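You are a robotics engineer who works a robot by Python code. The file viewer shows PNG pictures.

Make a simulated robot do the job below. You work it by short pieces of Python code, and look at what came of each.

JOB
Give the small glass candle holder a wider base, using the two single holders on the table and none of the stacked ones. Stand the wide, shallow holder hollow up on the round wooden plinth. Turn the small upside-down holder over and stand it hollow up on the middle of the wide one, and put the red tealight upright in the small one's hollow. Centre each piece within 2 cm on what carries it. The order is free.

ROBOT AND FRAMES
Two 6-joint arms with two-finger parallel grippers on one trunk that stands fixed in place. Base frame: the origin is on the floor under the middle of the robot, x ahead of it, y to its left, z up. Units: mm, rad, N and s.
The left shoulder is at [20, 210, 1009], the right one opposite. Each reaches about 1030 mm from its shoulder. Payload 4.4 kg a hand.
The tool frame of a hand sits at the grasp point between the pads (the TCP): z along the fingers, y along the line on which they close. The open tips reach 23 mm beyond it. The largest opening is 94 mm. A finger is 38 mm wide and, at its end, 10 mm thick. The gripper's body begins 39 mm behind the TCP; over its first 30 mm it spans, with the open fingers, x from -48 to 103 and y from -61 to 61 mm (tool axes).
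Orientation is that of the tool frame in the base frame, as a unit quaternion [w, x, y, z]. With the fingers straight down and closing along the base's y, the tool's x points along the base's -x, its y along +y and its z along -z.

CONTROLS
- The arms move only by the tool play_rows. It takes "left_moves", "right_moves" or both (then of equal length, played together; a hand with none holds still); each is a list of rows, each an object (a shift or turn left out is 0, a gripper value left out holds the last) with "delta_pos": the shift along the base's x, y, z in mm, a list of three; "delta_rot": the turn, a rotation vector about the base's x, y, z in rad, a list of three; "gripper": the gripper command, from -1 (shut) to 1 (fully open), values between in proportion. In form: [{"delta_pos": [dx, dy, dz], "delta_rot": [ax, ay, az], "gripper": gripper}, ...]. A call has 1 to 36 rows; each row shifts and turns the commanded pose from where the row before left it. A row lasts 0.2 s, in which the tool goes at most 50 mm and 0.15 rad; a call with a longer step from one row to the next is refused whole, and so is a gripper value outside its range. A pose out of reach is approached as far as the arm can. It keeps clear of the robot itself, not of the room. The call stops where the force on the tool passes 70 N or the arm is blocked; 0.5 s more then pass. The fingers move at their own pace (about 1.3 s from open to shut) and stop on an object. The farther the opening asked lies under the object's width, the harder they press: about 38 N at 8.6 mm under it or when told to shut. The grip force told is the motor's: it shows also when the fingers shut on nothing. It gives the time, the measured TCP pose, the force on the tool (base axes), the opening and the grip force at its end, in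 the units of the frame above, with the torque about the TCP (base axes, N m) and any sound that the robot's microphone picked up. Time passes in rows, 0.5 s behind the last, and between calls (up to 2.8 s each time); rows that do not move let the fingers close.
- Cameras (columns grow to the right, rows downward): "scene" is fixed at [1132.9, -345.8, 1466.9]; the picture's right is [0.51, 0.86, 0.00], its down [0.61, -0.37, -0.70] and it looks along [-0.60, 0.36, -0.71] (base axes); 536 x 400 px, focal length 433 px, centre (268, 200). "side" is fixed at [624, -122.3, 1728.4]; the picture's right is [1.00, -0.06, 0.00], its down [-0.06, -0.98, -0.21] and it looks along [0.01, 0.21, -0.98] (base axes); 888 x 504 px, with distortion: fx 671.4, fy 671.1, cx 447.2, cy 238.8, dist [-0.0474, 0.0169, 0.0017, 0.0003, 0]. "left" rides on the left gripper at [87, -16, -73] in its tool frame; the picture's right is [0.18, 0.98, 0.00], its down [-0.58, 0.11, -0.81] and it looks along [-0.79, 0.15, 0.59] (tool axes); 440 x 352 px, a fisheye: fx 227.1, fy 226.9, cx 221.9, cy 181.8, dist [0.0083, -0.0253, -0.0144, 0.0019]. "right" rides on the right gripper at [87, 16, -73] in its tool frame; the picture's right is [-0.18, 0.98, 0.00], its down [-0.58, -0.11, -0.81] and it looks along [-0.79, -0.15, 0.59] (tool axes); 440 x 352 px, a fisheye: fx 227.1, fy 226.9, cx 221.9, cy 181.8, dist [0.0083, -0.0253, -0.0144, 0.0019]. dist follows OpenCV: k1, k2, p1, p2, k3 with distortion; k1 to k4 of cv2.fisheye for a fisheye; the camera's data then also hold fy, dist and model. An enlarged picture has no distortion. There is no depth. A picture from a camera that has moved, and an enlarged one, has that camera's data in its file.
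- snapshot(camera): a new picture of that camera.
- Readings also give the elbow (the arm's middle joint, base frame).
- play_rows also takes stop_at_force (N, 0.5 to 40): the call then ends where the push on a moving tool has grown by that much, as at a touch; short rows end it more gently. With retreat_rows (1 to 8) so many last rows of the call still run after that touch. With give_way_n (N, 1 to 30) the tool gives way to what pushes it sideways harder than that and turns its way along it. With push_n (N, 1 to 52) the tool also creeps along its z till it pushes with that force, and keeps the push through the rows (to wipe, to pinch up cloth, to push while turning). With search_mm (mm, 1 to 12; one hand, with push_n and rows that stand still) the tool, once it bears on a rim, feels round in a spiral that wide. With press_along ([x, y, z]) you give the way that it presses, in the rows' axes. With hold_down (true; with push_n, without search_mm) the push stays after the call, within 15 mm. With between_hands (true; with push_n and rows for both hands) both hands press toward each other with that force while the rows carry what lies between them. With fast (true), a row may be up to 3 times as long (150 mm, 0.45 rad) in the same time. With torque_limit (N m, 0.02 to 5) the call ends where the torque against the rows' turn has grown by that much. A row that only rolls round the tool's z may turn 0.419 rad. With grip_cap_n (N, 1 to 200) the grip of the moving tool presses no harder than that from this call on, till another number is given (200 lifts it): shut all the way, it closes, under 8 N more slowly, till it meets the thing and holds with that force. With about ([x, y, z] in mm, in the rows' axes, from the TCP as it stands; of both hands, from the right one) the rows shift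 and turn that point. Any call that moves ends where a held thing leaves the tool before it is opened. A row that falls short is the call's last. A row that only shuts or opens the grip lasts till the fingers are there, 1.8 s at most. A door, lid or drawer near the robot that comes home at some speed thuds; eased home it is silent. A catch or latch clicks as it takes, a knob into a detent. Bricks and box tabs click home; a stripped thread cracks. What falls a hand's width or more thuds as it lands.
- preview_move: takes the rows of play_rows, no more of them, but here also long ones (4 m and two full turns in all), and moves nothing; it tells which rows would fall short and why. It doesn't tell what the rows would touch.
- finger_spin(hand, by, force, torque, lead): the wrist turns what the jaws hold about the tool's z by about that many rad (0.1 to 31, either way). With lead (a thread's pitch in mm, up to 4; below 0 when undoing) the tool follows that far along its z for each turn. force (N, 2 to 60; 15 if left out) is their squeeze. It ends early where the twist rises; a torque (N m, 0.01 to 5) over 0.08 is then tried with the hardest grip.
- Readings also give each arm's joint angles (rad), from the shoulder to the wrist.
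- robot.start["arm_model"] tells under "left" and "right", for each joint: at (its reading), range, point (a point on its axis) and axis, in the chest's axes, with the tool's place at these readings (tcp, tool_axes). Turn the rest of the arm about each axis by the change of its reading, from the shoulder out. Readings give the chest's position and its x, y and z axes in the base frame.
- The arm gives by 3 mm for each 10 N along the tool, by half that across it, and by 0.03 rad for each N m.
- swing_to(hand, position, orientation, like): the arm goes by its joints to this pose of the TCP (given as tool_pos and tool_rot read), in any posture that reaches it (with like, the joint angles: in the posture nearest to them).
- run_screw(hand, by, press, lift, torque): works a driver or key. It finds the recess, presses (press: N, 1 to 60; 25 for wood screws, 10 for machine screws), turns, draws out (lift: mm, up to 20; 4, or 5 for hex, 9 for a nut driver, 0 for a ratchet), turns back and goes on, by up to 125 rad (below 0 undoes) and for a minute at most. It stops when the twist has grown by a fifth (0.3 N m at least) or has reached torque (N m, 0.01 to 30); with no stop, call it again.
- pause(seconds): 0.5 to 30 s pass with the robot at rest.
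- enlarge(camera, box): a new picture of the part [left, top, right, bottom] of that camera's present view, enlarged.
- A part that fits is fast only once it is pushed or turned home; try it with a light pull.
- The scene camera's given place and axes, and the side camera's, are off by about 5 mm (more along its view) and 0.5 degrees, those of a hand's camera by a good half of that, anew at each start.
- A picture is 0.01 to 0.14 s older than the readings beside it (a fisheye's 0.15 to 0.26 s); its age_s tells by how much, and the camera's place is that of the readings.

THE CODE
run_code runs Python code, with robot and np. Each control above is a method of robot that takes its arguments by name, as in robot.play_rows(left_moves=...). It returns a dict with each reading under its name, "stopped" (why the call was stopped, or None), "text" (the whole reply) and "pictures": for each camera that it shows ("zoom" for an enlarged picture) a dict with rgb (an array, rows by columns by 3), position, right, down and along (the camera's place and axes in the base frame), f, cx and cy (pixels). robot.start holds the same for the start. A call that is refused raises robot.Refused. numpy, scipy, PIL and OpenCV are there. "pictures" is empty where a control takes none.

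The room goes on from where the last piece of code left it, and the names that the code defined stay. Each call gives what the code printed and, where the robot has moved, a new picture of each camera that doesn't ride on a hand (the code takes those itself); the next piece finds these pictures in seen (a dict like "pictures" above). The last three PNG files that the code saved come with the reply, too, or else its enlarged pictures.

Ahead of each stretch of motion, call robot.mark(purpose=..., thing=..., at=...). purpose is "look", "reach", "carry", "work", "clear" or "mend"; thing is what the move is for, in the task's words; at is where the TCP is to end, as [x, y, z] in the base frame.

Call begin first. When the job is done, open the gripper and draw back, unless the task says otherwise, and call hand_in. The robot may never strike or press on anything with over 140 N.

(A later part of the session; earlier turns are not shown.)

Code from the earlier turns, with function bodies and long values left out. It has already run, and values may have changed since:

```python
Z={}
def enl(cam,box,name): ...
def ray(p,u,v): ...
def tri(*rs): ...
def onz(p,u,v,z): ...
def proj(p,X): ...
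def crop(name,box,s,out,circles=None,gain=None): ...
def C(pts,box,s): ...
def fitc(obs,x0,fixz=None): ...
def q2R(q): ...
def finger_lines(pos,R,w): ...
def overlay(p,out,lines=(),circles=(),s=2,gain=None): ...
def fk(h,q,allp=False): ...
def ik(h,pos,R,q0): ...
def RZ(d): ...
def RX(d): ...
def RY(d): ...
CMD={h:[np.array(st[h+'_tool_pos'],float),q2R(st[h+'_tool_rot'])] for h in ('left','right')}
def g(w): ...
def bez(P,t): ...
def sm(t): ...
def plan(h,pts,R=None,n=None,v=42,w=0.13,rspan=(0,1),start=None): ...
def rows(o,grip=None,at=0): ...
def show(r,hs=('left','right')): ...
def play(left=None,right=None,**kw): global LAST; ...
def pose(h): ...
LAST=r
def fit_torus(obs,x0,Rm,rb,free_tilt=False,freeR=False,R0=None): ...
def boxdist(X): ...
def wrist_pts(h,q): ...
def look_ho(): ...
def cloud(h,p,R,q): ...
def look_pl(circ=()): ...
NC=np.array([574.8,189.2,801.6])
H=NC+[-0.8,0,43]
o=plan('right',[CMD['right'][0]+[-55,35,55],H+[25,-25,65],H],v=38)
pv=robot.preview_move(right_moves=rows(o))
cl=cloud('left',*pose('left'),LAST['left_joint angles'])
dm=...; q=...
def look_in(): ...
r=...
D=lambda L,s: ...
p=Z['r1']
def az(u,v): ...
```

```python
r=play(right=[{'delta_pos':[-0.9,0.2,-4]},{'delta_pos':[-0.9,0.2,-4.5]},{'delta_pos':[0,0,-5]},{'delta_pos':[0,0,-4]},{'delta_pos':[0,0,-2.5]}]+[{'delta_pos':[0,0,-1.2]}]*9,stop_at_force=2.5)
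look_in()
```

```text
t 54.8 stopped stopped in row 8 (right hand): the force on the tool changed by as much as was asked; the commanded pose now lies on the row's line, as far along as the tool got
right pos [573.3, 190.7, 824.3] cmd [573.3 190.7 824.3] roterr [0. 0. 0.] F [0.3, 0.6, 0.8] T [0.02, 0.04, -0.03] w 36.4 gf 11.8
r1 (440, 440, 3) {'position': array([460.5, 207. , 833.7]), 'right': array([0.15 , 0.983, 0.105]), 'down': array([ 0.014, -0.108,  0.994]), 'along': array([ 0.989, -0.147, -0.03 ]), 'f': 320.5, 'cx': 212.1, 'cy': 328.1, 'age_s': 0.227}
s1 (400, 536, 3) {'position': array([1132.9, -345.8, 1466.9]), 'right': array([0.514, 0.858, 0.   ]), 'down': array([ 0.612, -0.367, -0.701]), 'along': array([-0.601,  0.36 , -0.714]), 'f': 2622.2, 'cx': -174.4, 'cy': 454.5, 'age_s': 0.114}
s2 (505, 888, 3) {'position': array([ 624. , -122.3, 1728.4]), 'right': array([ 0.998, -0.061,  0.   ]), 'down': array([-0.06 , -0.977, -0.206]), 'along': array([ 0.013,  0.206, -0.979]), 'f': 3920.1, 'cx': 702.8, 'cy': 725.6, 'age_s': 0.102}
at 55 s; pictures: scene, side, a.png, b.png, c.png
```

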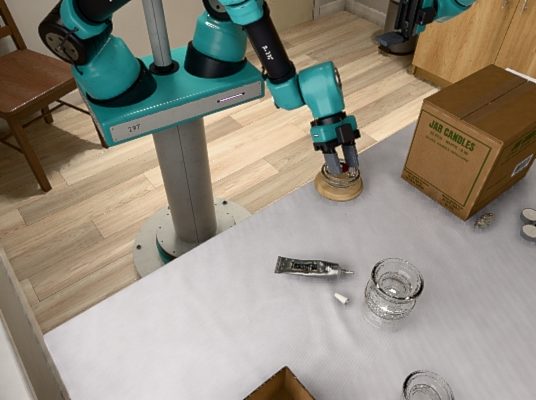

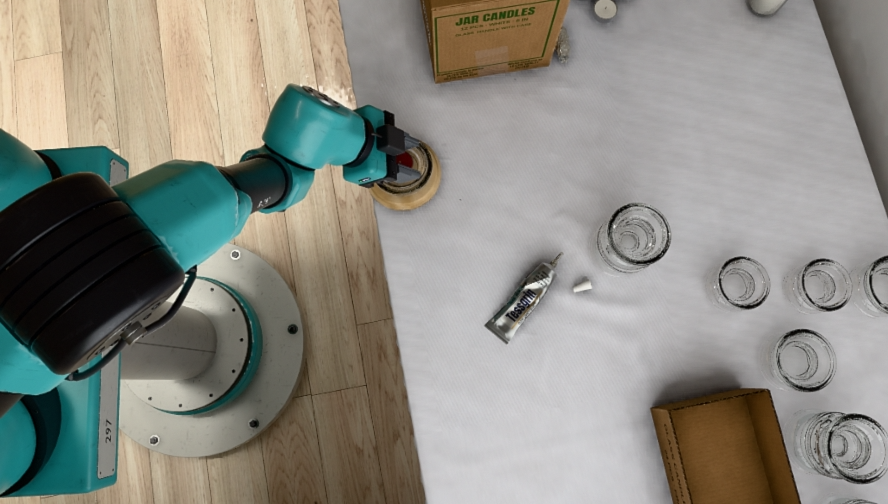

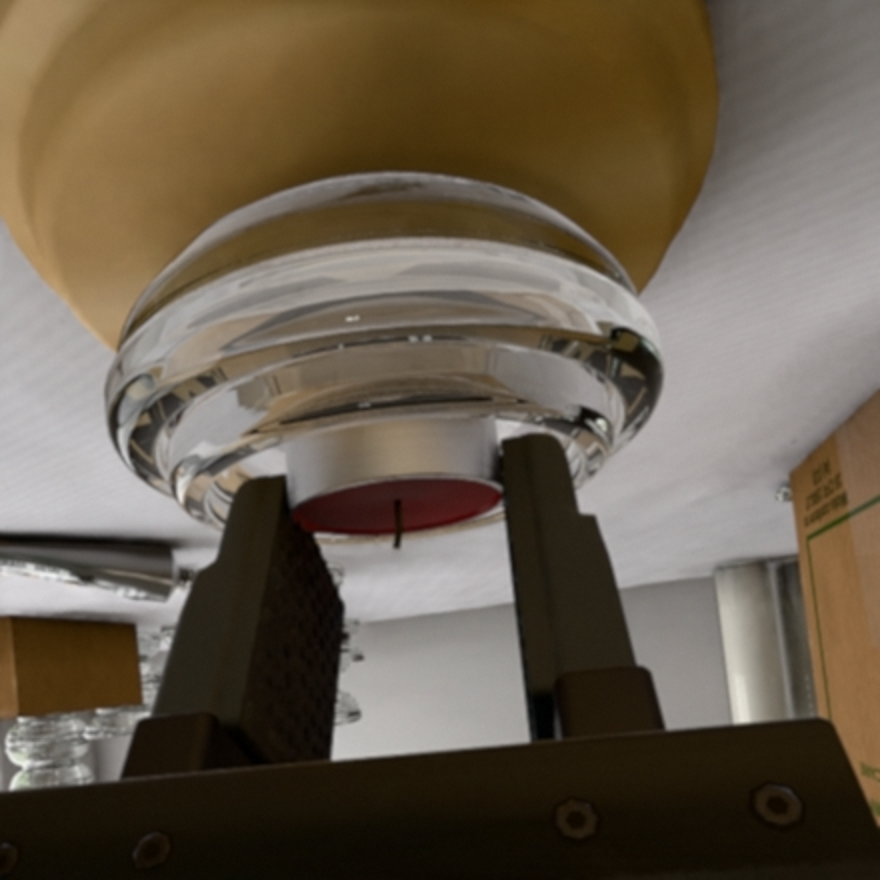

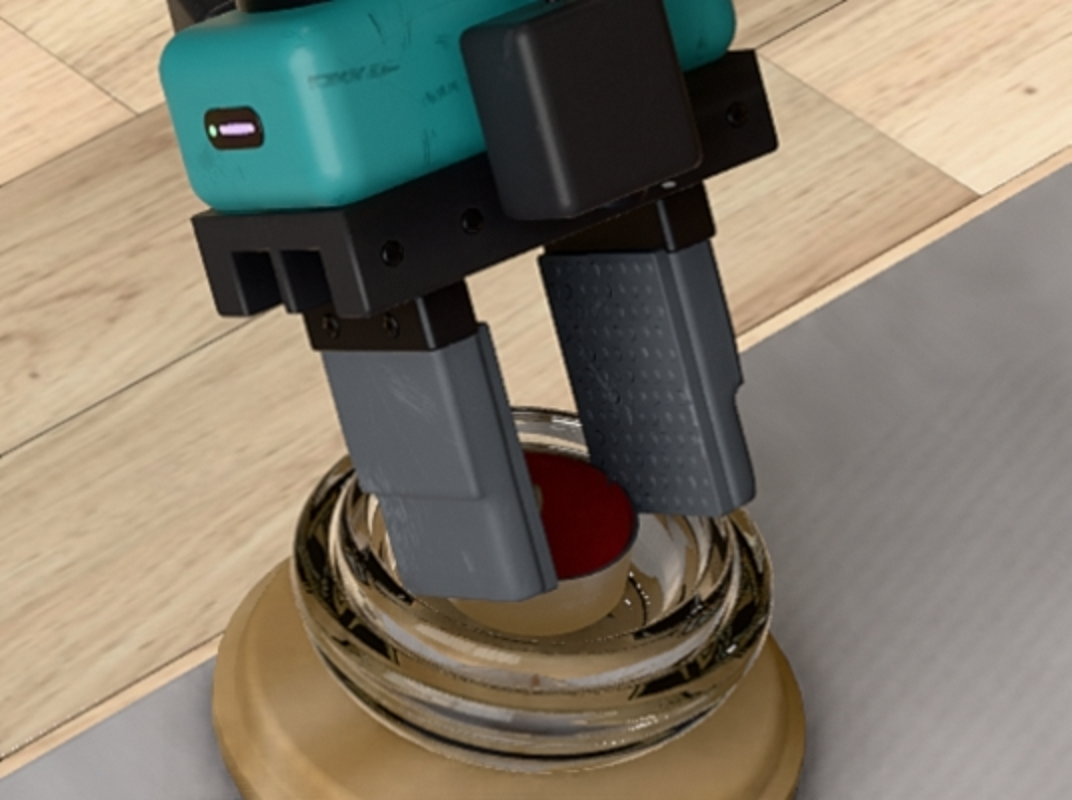

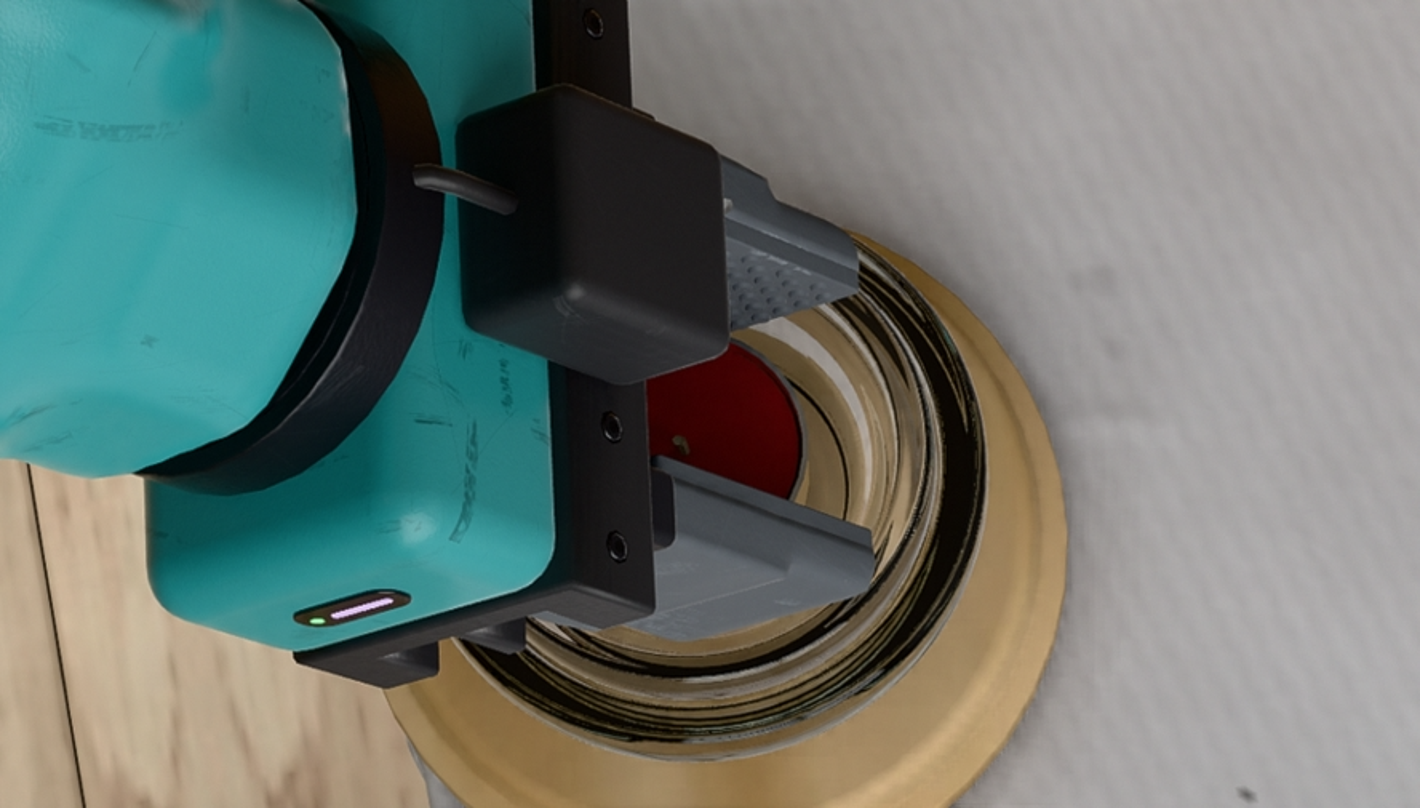

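```python
p=Z['r1']
for n,A,B,rr in (('tea',(288,512),(505,490),19.05),('wide',(104,412),(664,368),45.6),('small',(155,445),(616,405),37.85)):
    a1,a2=az(*A),az(*B); dist=rr/np.sin(abs(a1-a2)/2); m=(a1+a2)/2
    print(n,np.degrees(m),p['position'][:2]+dist*np.array([np.cos(m),np.sin(m)]))
print('wick',onz(Z['s2'],684/1.6,452/1.6,803.5))
ring=[(346,250),(372,190),(440,162),(505,188),(531,248),(505,310),(437,337),(372,311)]
for z in (780,785,790): print(z,fitc([(Z['si_n'],ring)],[576,188,0,23],z))
p3=enl('left',[315,115,380,180],'l1'); overlay(p3,'a.png',s=2.2); crop('sc_n',(135,130,400,335),4.5,'b.png')
```

```text
tea -9.451662671953732 [571.711 188.486]
wide -9.3846323249297 [571.424 188.667]
small -9.604399689564877 [569.361 188.579]
wick [574.88  187.793 803.5  ]
780 (array([576.129, 188.782,  -0.001,  23.257]), np.float64(0.1))
785 (array([576.381, 187.142,  -0.001,  23.134]), np.float64(0.1))
790 (array([576.633, 185.502,   0.   ,  23.012]), np.float64(0.1))
l1 (440, 440, 3) {'position': array([ 352.3,  474.1, 1075.2]), 'right': array([-0.183,  0.002, -0.983]), 'down': array([ 0.582,  0.806, -0.107]), 'along': array([ 0.792, -0.592, -0.148]), 'f': 995.8, 'cx': -432.6, 'cy': 408.4, 'age_s': 0.226}
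at 55 s; pictures: l1.png, a.png, b.png
```

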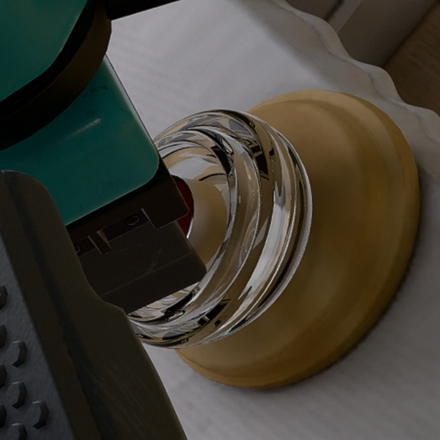

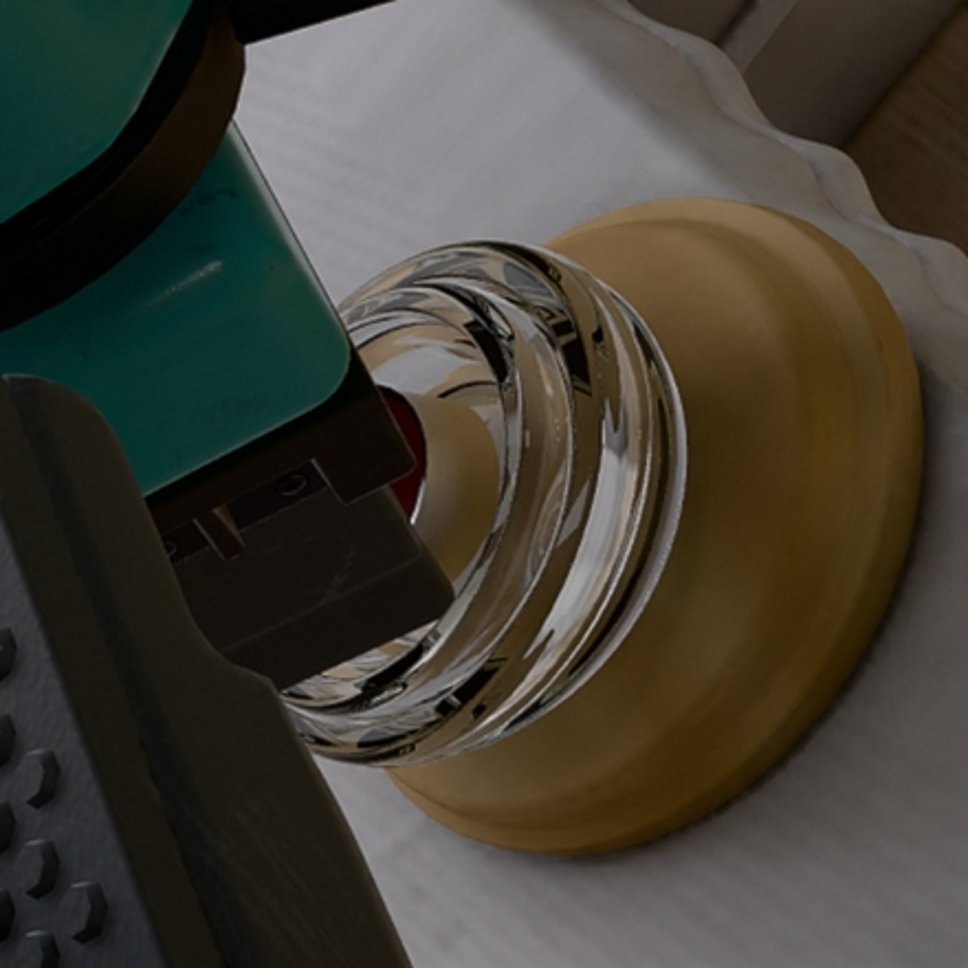

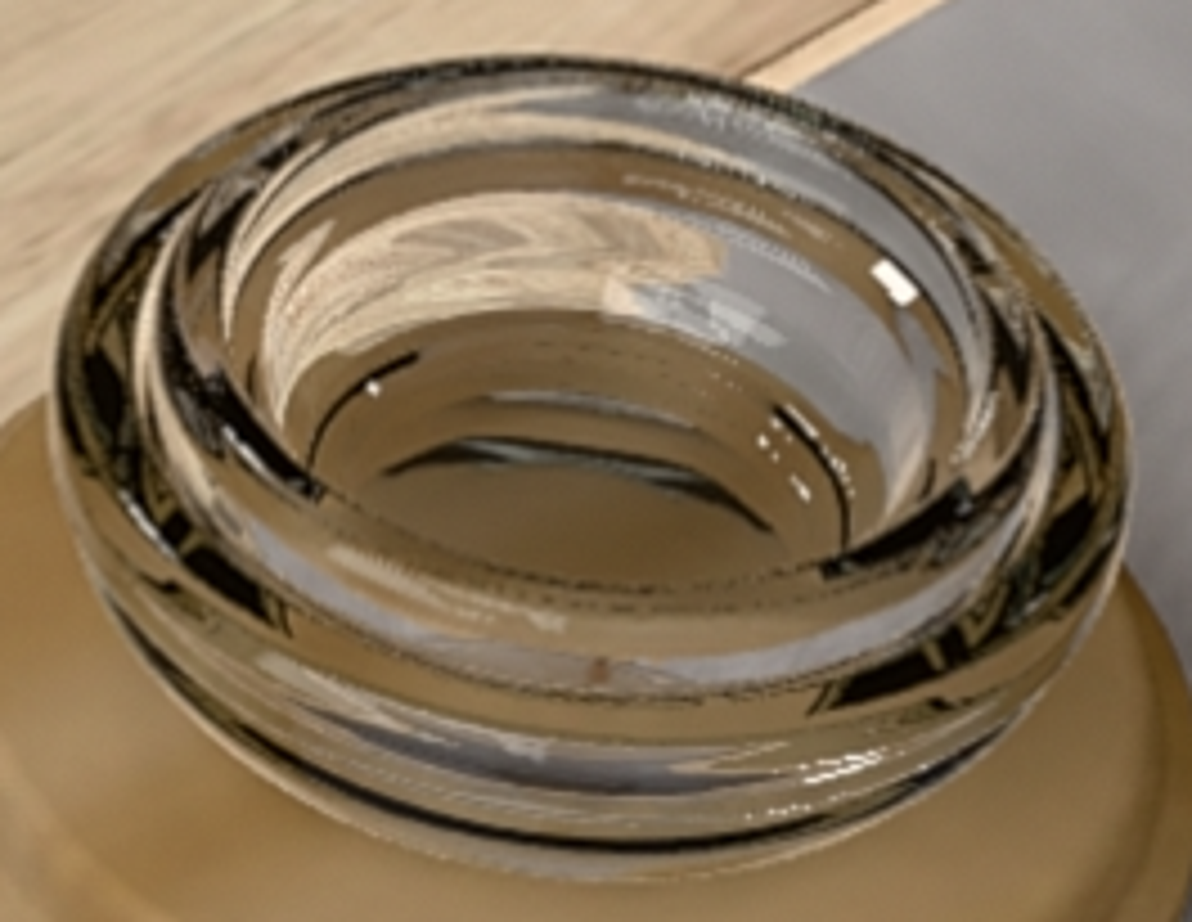

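```python
END=np.array([500,110,930.])
robot.mark(purpose='clear',thing='red tealight',at=END.tolist())
r=play(right=[{'delta_pos':[1.2,0,1.2]},{'delta_pos':[0,0,0.6],'gripper':g(41.5)},{'delta_pos':[0,0,0.5]},{}])
look_in()
```

```text
t 55.9 stopped None
right pos [574.5, 189.1, 825.2] cmd [574.5 190.7 826.6] roterr [ 0.  0. -0.] F [0.7, 0.7, -0.5] T [0.01, 0.0, 0.01] w 39.6 gf 0.1
r1 (440, 440, 3) {'position': array([460.2, 206.3, 835.9]), 'right': array([0.15 , 0.983, 0.107]), 'down': array([ 0.013, -0.11 ,  0.994]), 'along': array([ 0.989, -0.148, -0.03 ]), 'f': 320.5, 'cx': 212.1, 'cy': 328.1, 'age_s': 0.211}
s1 (400, 536, 3) {'position': array([1132.9, -345.8, 1466.9]), 'right': array([0.514, 0.858, 0.   ]), 'down': array([ 0.612, -0.367, -0.701]), 'along': array([-0.601,  0.36 , -0.714]), 'f': 2622.2, 'cx': -174.4, 'cy': 454.5, 'age_s': 0.099}
s2 (505, 888, 3) {'position': array([ 624. , -122.3, 1728.4]), 'right': array([ 0.998, -0.061,  0.   ]), 'down': array([-0.06 , -0.977, -0.206]), 'along': array([ 0.013,  0.206, -0.979]), 'f': 3920.1, 'cx': 702.8, 'cy': 725.6, 'age_s': 0.12}
at 56 s; pictures: scene, side, a.png, b.png, c.png
```

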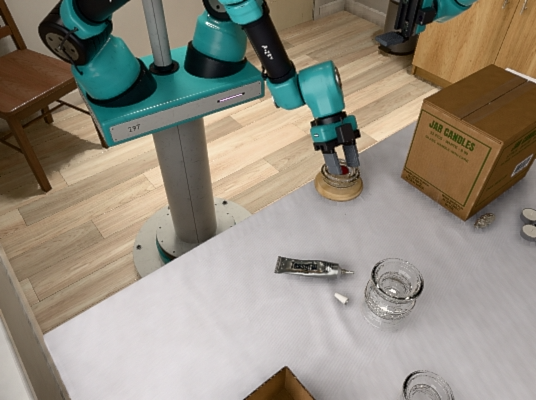

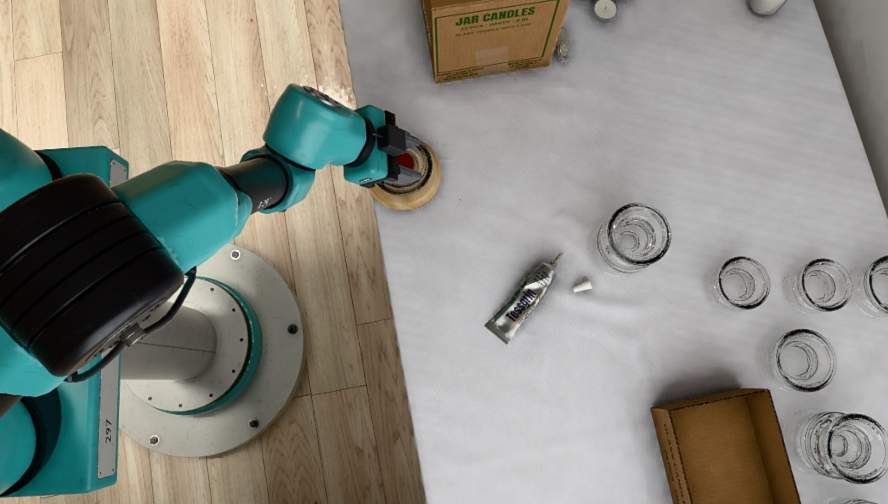

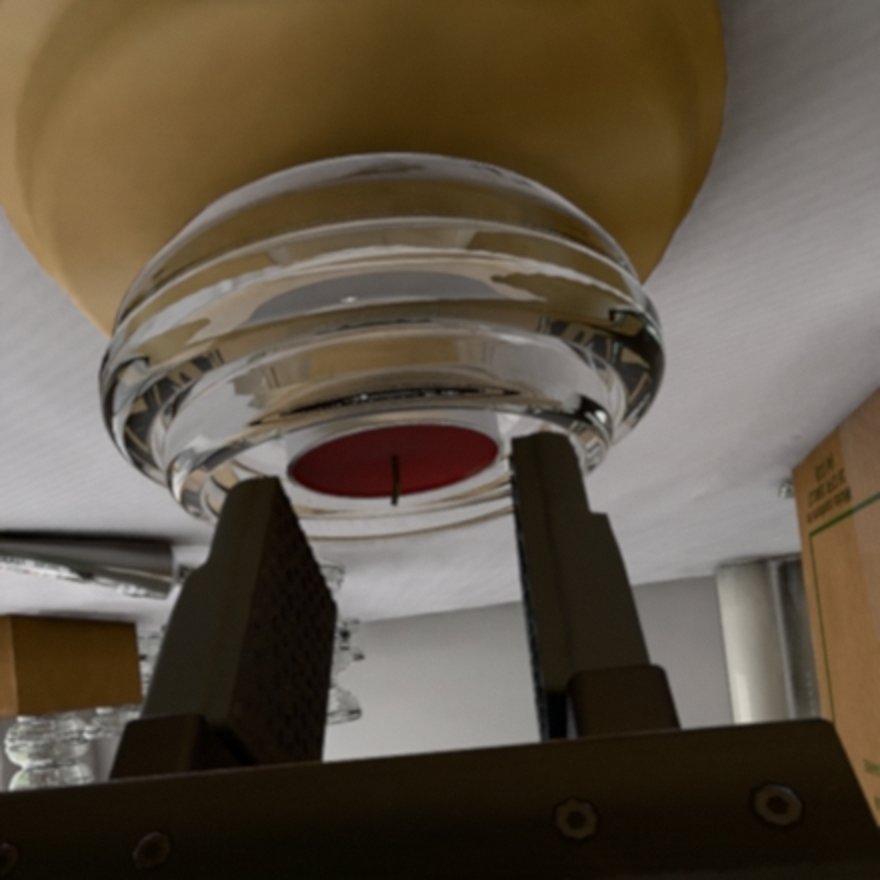

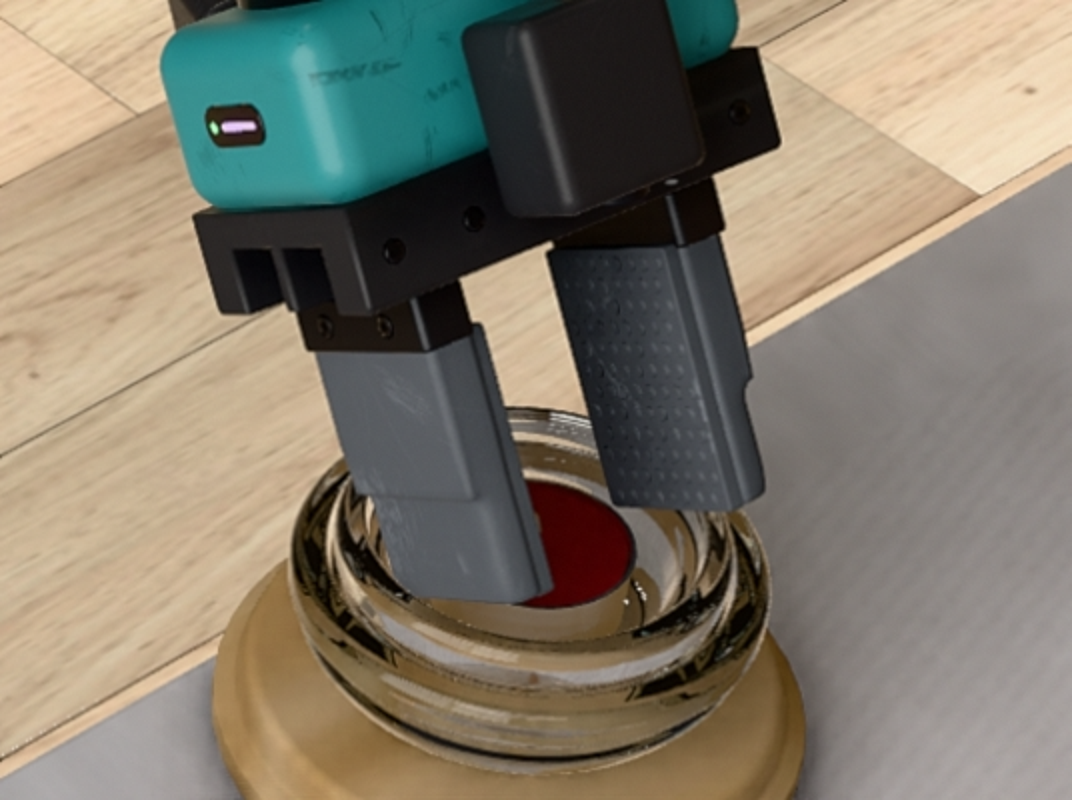

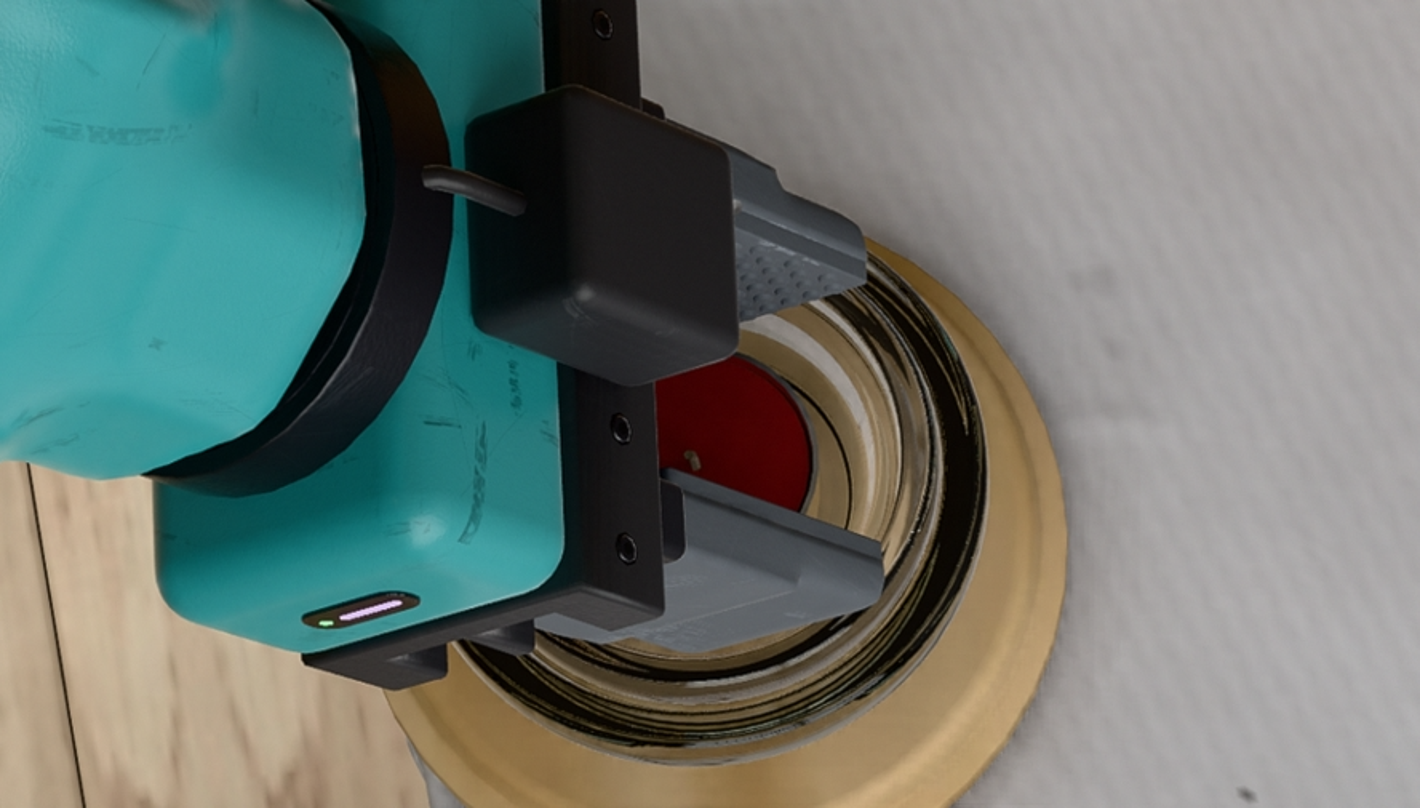

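```python
r=play(right=[{'delta_pos':[0,0,2]},{'delta_pos':[0,0,4]},{'delta_pos':[0,0,6]}])
enl('right',[110,30,340,230],'r1'); enl('scene',[304,125,378,191],'s1')
```

```text
t 56.8 stopped None
right pos [574.5, 189.1, 835.7] cmd [574.5 190.7 838.6] roterr [0.002 0.    0.001] F [0.7, -0.4, -1.3] T [0.02, 0.0, 0.01] w 39.6 gf 0.1
r1 (440, 440, 3) {'position': array([461.6, 205.8, 847.4]), 'right': array([0.15 , 0.983, 0.106]), 'down': array([ 0.015, -0.11 ,  0.994]), 'along': array([ 0.989, -0.148, -0.031]), 'f': 320.5, 'cx': 212.1, 'cy': 328.1, 'age_s': 0.207}
s1 (400, 536, 3) {'position': array([1132.9, -345.8, 1466.9]), 'right': array([0.514, 0.858, 0.   ]), 'down': array([ 0.612, -0.367, -0.701]), 'along': array([-0.601,  0.36 , -0.714]), 'f': 2622.2, 'cx': -174.4, 'cy': 454.5, 'age_s': 0.095}
at 57 s; pictures: scene, side, r1.png, s1.png
```

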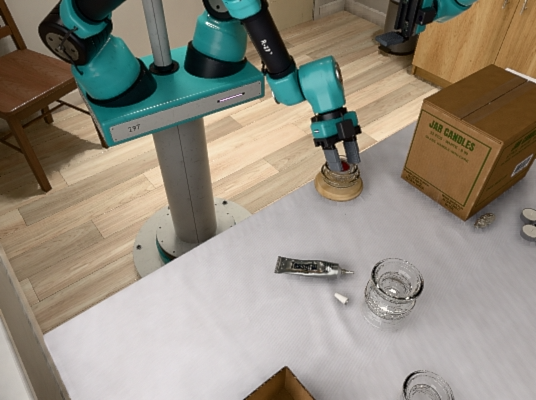

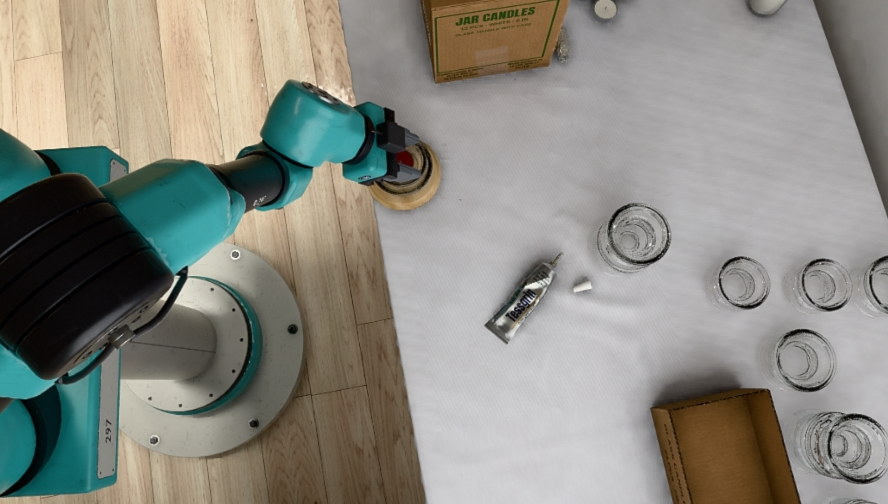

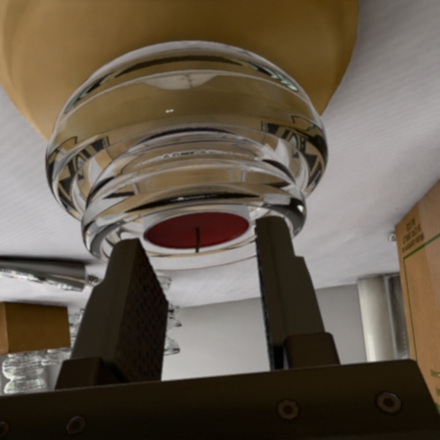

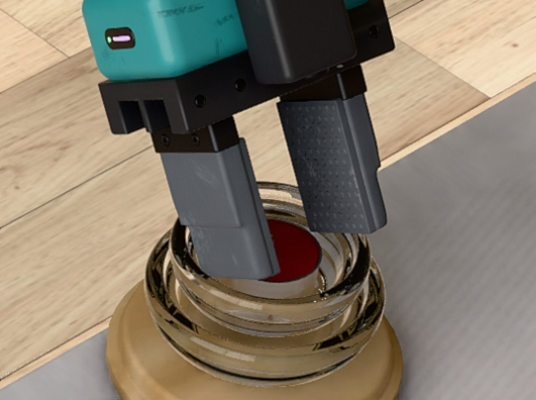

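```python
robot.mark(purpose='mend',thing='small holder',at=[574.5,189.5,825.0])
r=play(right=[{'delta_pos':[0,0,-3]},{'delta_pos':[0,0,-3.5]},{'delta_pos':[0,0,-2.5]}]+[{'delta_pos':[0,0,-1.1]}]*7,stop_at_force=2.5)
enl('right',[110,30,340,230],'r0')
r=play(right=[{'gripper':g(38.0)},{}])
enl('right',[110,30,340,230],'r1'); enl('scene',[304,125,378,191],'s1')
```

```text
t 59.2 stopped stopped in row 9 (right hand): the force on the tool changed by as much as was asked; the commanded pose now lies on the row's line, as far along as the tool got
right pos [575.4, 190.0, 825.6] cmd [575.4 190.  825.6] roterr [0. 0. 0.] F [0.0, 0.0, 0.1] T [-0.03, 0.06, -0.02] w 40.0 gf 0.1
r0 (440, 440, 3) {'position': array([461.1, 205.5, 834.6]), 'right': array([0.149, 0.983, 0.106]), 'down': array([ 0.016, -0.11 ,  0.994]), 'along': array([ 0.989, -0.146, -0.032]), 'f': 320.5, 'cx': 212.1, 'cy': 328.1, 'age_s': 0.213}
t 59.9 stopped None
right pos [575.4, 190.0, 825.6] cmd [575.4 190.  825.6] roterr [0. 0. 0.] F [0.1, -0.2, 0.5] T [0.01, -0.04, 0.03] w 37.0 gf 0.5
r1 (440, 440, 3) {'position': array([461.1, 205.5, 834.6]), 'right': array([0.149, 0.983, 0.106]), 'down': array([ 0.016, -0.11 ,  0.994]), 'along': array([ 0.989, -0.146, -0.032]), 'f': 320.5, 'cx': 212.1, 'cy': 328.1, 'age_s': 0.226}
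s1 (400, 536, 3) {'position': array([1132.9, -345.8, 1466.9]), 'right': array([0.514, 0.858, 0.   ]), 'down': array([ 0.612, -0.367, -0.701]), 'along': array([-0.601,  0.36 , -0.714]), 'f': 2622.2, 'cx': -174.4, 'cy': 454.5, 'age_s': 0.113}
at 60 s; pictures: scene, side, r0.png, r1.png, s1.png
```

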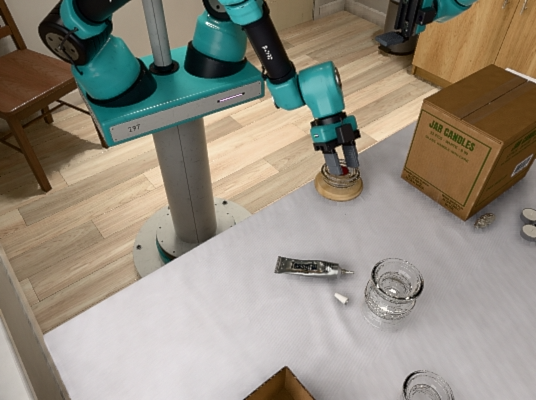

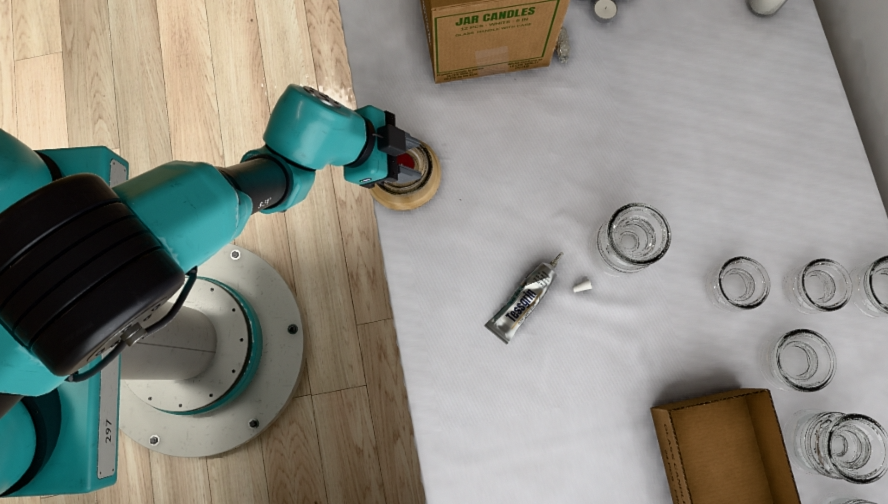

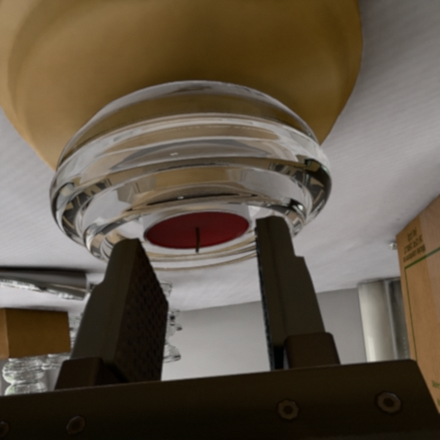

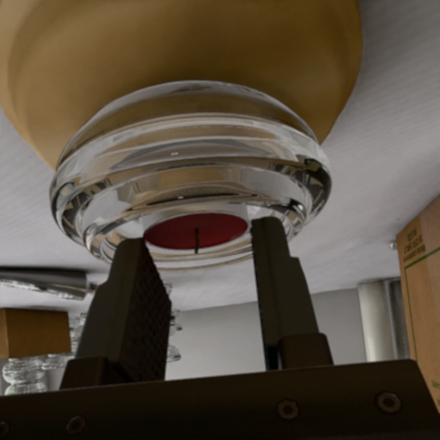

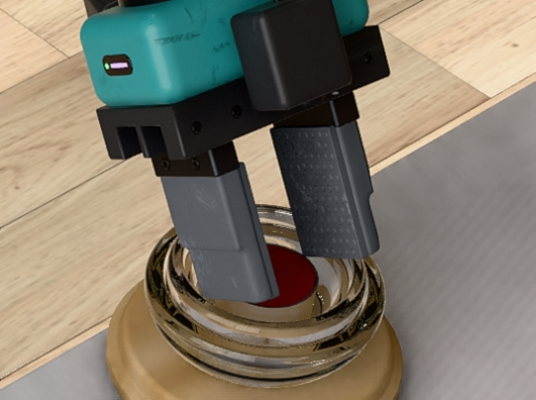

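```python
robot.mark(purpose='clear',thing='red tealight',at=END.tolist())
r=play(right=[{'delta_pos':[-0.7,0,2]},{'delta_pos':[-1.2,0,3]},{'delta_pos':[-1.5,0,4]}])
enl('right',[110,30,340,230],'r1'); enl('scene',[304,125,378,191],'s1')
```

```text
t 61.0 stopped None
right pos [572.6, 188.9, 833.0] cmd [572.  190.  834.6] roterr [0. 0. 0.] F [0.2, -0.6, 0.4] T [0.0, 0.01, -0.01] w 36.9 gf 0.0
r1 (440, 440, 3) {'position': array([457.8, 204.8, 844.7]), 'right': array([0.148, 0.983, 0.105]), 'down': array([ 0.015, -0.108,  0.994]), 'along': array([ 0.989, -0.146, -0.03 ]), 'f': 320.5, 'cx': 212.1, 'cy': 328.1, 'age_s': 0.204}
s1 (400, 536, 3) {'position': array([1132.9, -345.8, 1466.9]), 'right': array([0.514, 0.858, 0.   ]), 'down': array([ 0.612, -0.367, -0.701]), 'along': array([-0.601,  0.36 , -0.714]), 'f': 2622.2, 'cx': -174.4, 'cy': 454.5, 'age_s': 0.125}
at 61 s; pictures: scene, side, r1.png, s1.png
```

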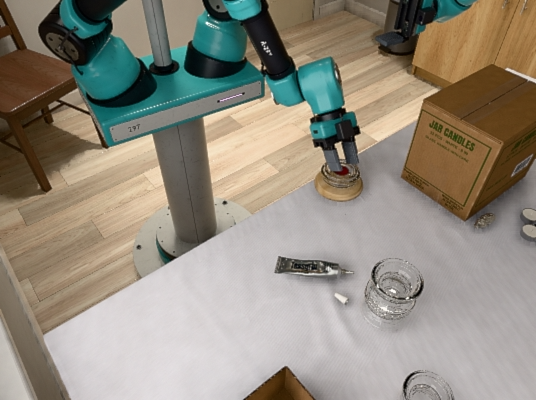

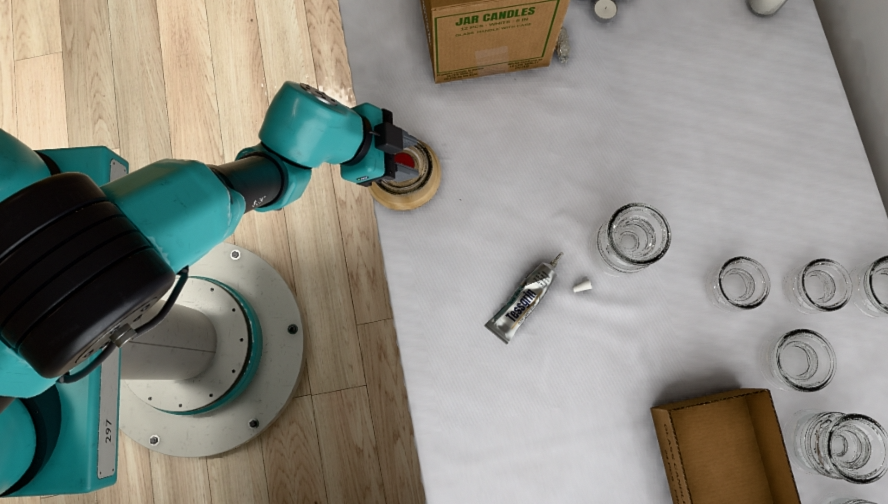

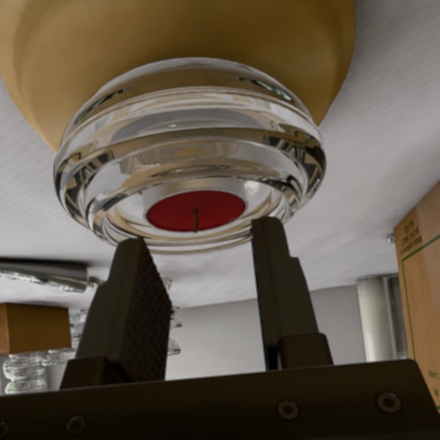

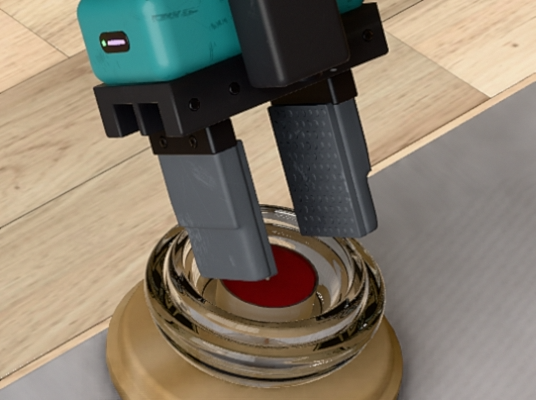

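```python
END=np.array([520,50,950.])
o=plan('right',[CMD['right'][0]+[-15,0,80],END],v=36)
rw=rows(o,1.0,3); pv=robot.preview_move(right_moves=rw); print(pv['text'],[p.round() for p,R in o[:5]])
if 'every row' in pv['text']:
    robot.mark(purpose='clear',thing='red tealight',at=END.tolist())
    r=play(right=rw)
    enl('scene',[304,141,378,207],'s1'); enl('side',[353,125,453,211],'s2'); overlay(Z['s1'],'a.png',s=2)
```

```text
every row is in reach [array([572., 190., 835.]), array([570., 190., 843.]), array([565., 184., 867.]), array([556., 166., 894.]), array([546., 140., 914.])]
t 63.0 stopped None
right pos [519.6, 50.7, 951.4] cmd [520.  50. 950.] roterr [-0.004 -0.    -0.001] F [0.0, -0.2, 0.3] T [-0.01, 0.0, 0.04] w 93.4 gf 0.0
s1 (400, 536, 3) {'position': array([1132.9, -345.8, 1466.9]), 'right': array([0.514, 0.858, 0.   ]), 'down': array([ 0.612, -0.367, -0.701]), 'along': array([-0.601,  0.36 , -0.714]), 'f': 2622.2, 'cx': -174.4, 'cy': 357.6, 'age_s': 0.115}
s2 (505, 888, 3) {'position': array([ 624. , -122.3, 1728.4]), 'right': array([ 0.998, -0.061,  0.   ]), 'down': array([-0.06 , -0.977, -0.206]), 'along': array([ 0.013,  0.206, -0.979]), 'f': 3920.1, 'cx': 702.8, 'cy': 666.9, 'age_s': 0.103}
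at 63 s; pictures: scene, side, s1.png, s2.png, a.png
```

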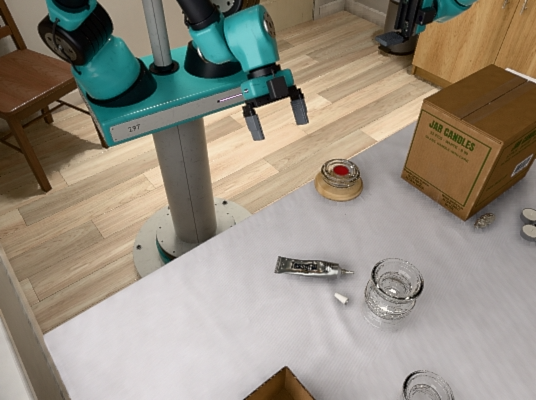

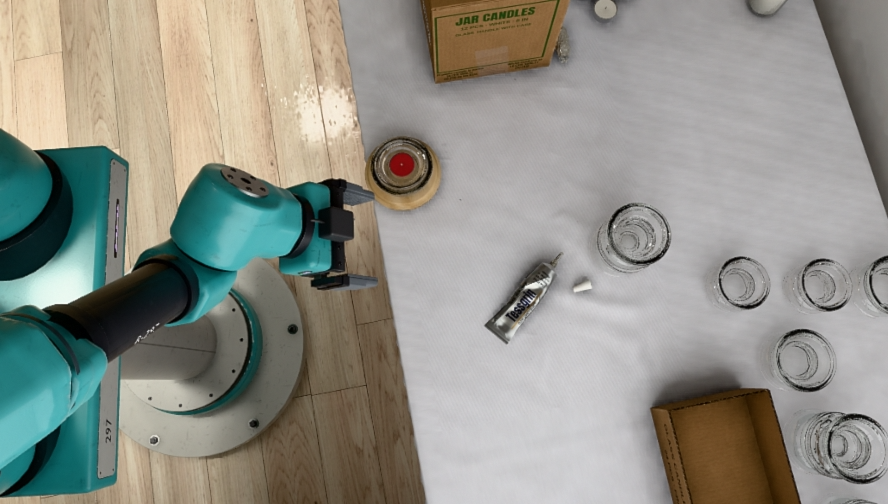

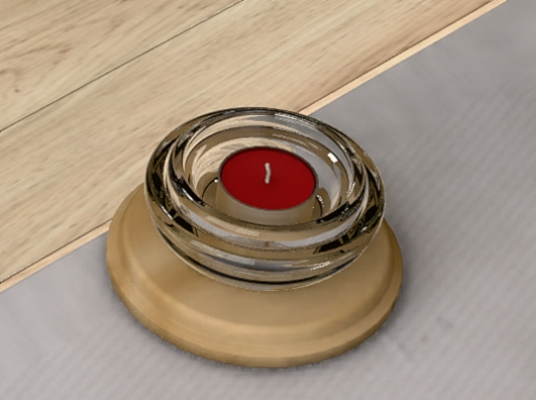

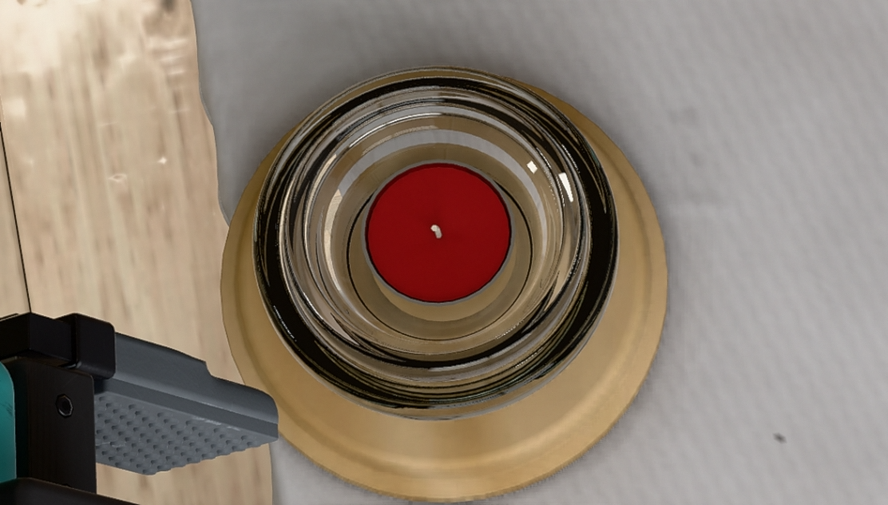

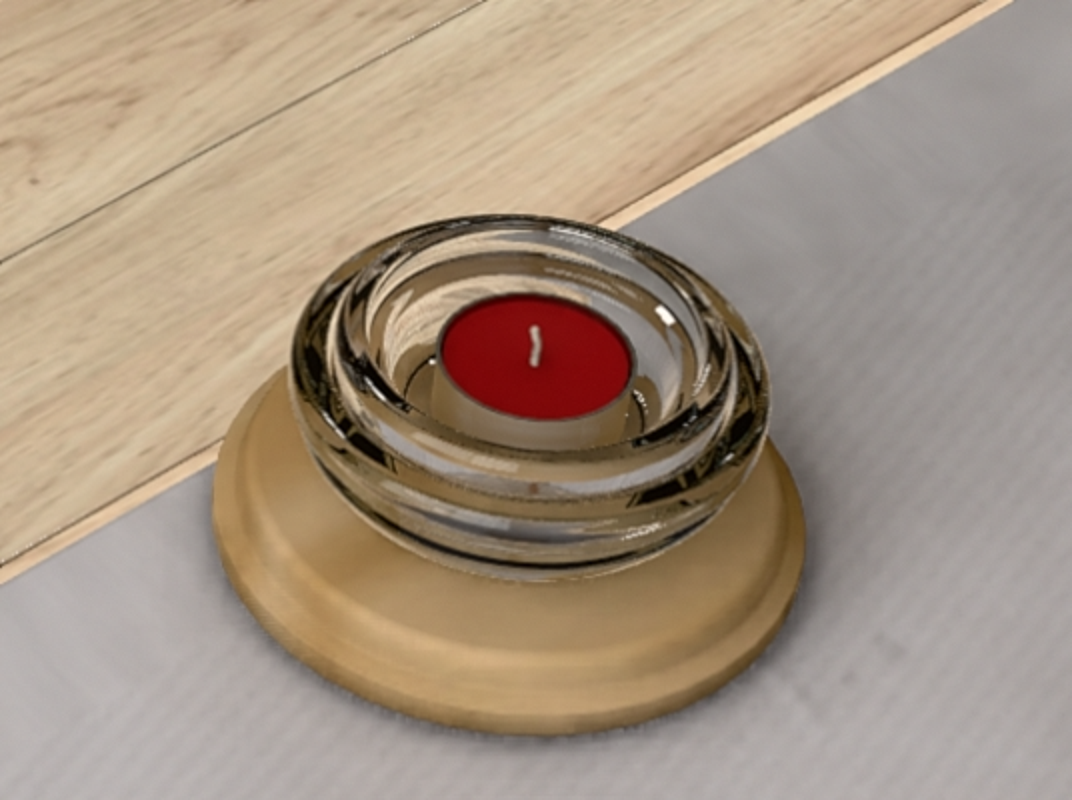

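```python
print('tealight',tri(ray(Z['s2'],438,232),ray(Z['s1'],268,178)))
print('small',tri(ray(Z['s2'],435,228),ray(Z['s1'],267.5,171)))
print('wide',tri(ray(Z['s2'],436,239),ray(Z['s1'],265,186)))
print('plinth',tri(ray(Z['s2'],444,287),ray(Z['s1'],254.5,264)))
```

```text
tealight (array([576.761, 185.466, 800.913]), [1.0, 1.0])
small (array([576.171, 185.362, 804.103]), [1.1, 1.1])
wide (array([575.973, 185.262, 796.3  ]), [0.9, 0.9])
plinth (array([575.43 , 186.413, 754.049]), [0.6, 0.6])
at 63 s; pictures: none, as the robot has not moved
```

Request:
hand_in()

```text
Handed in.
```

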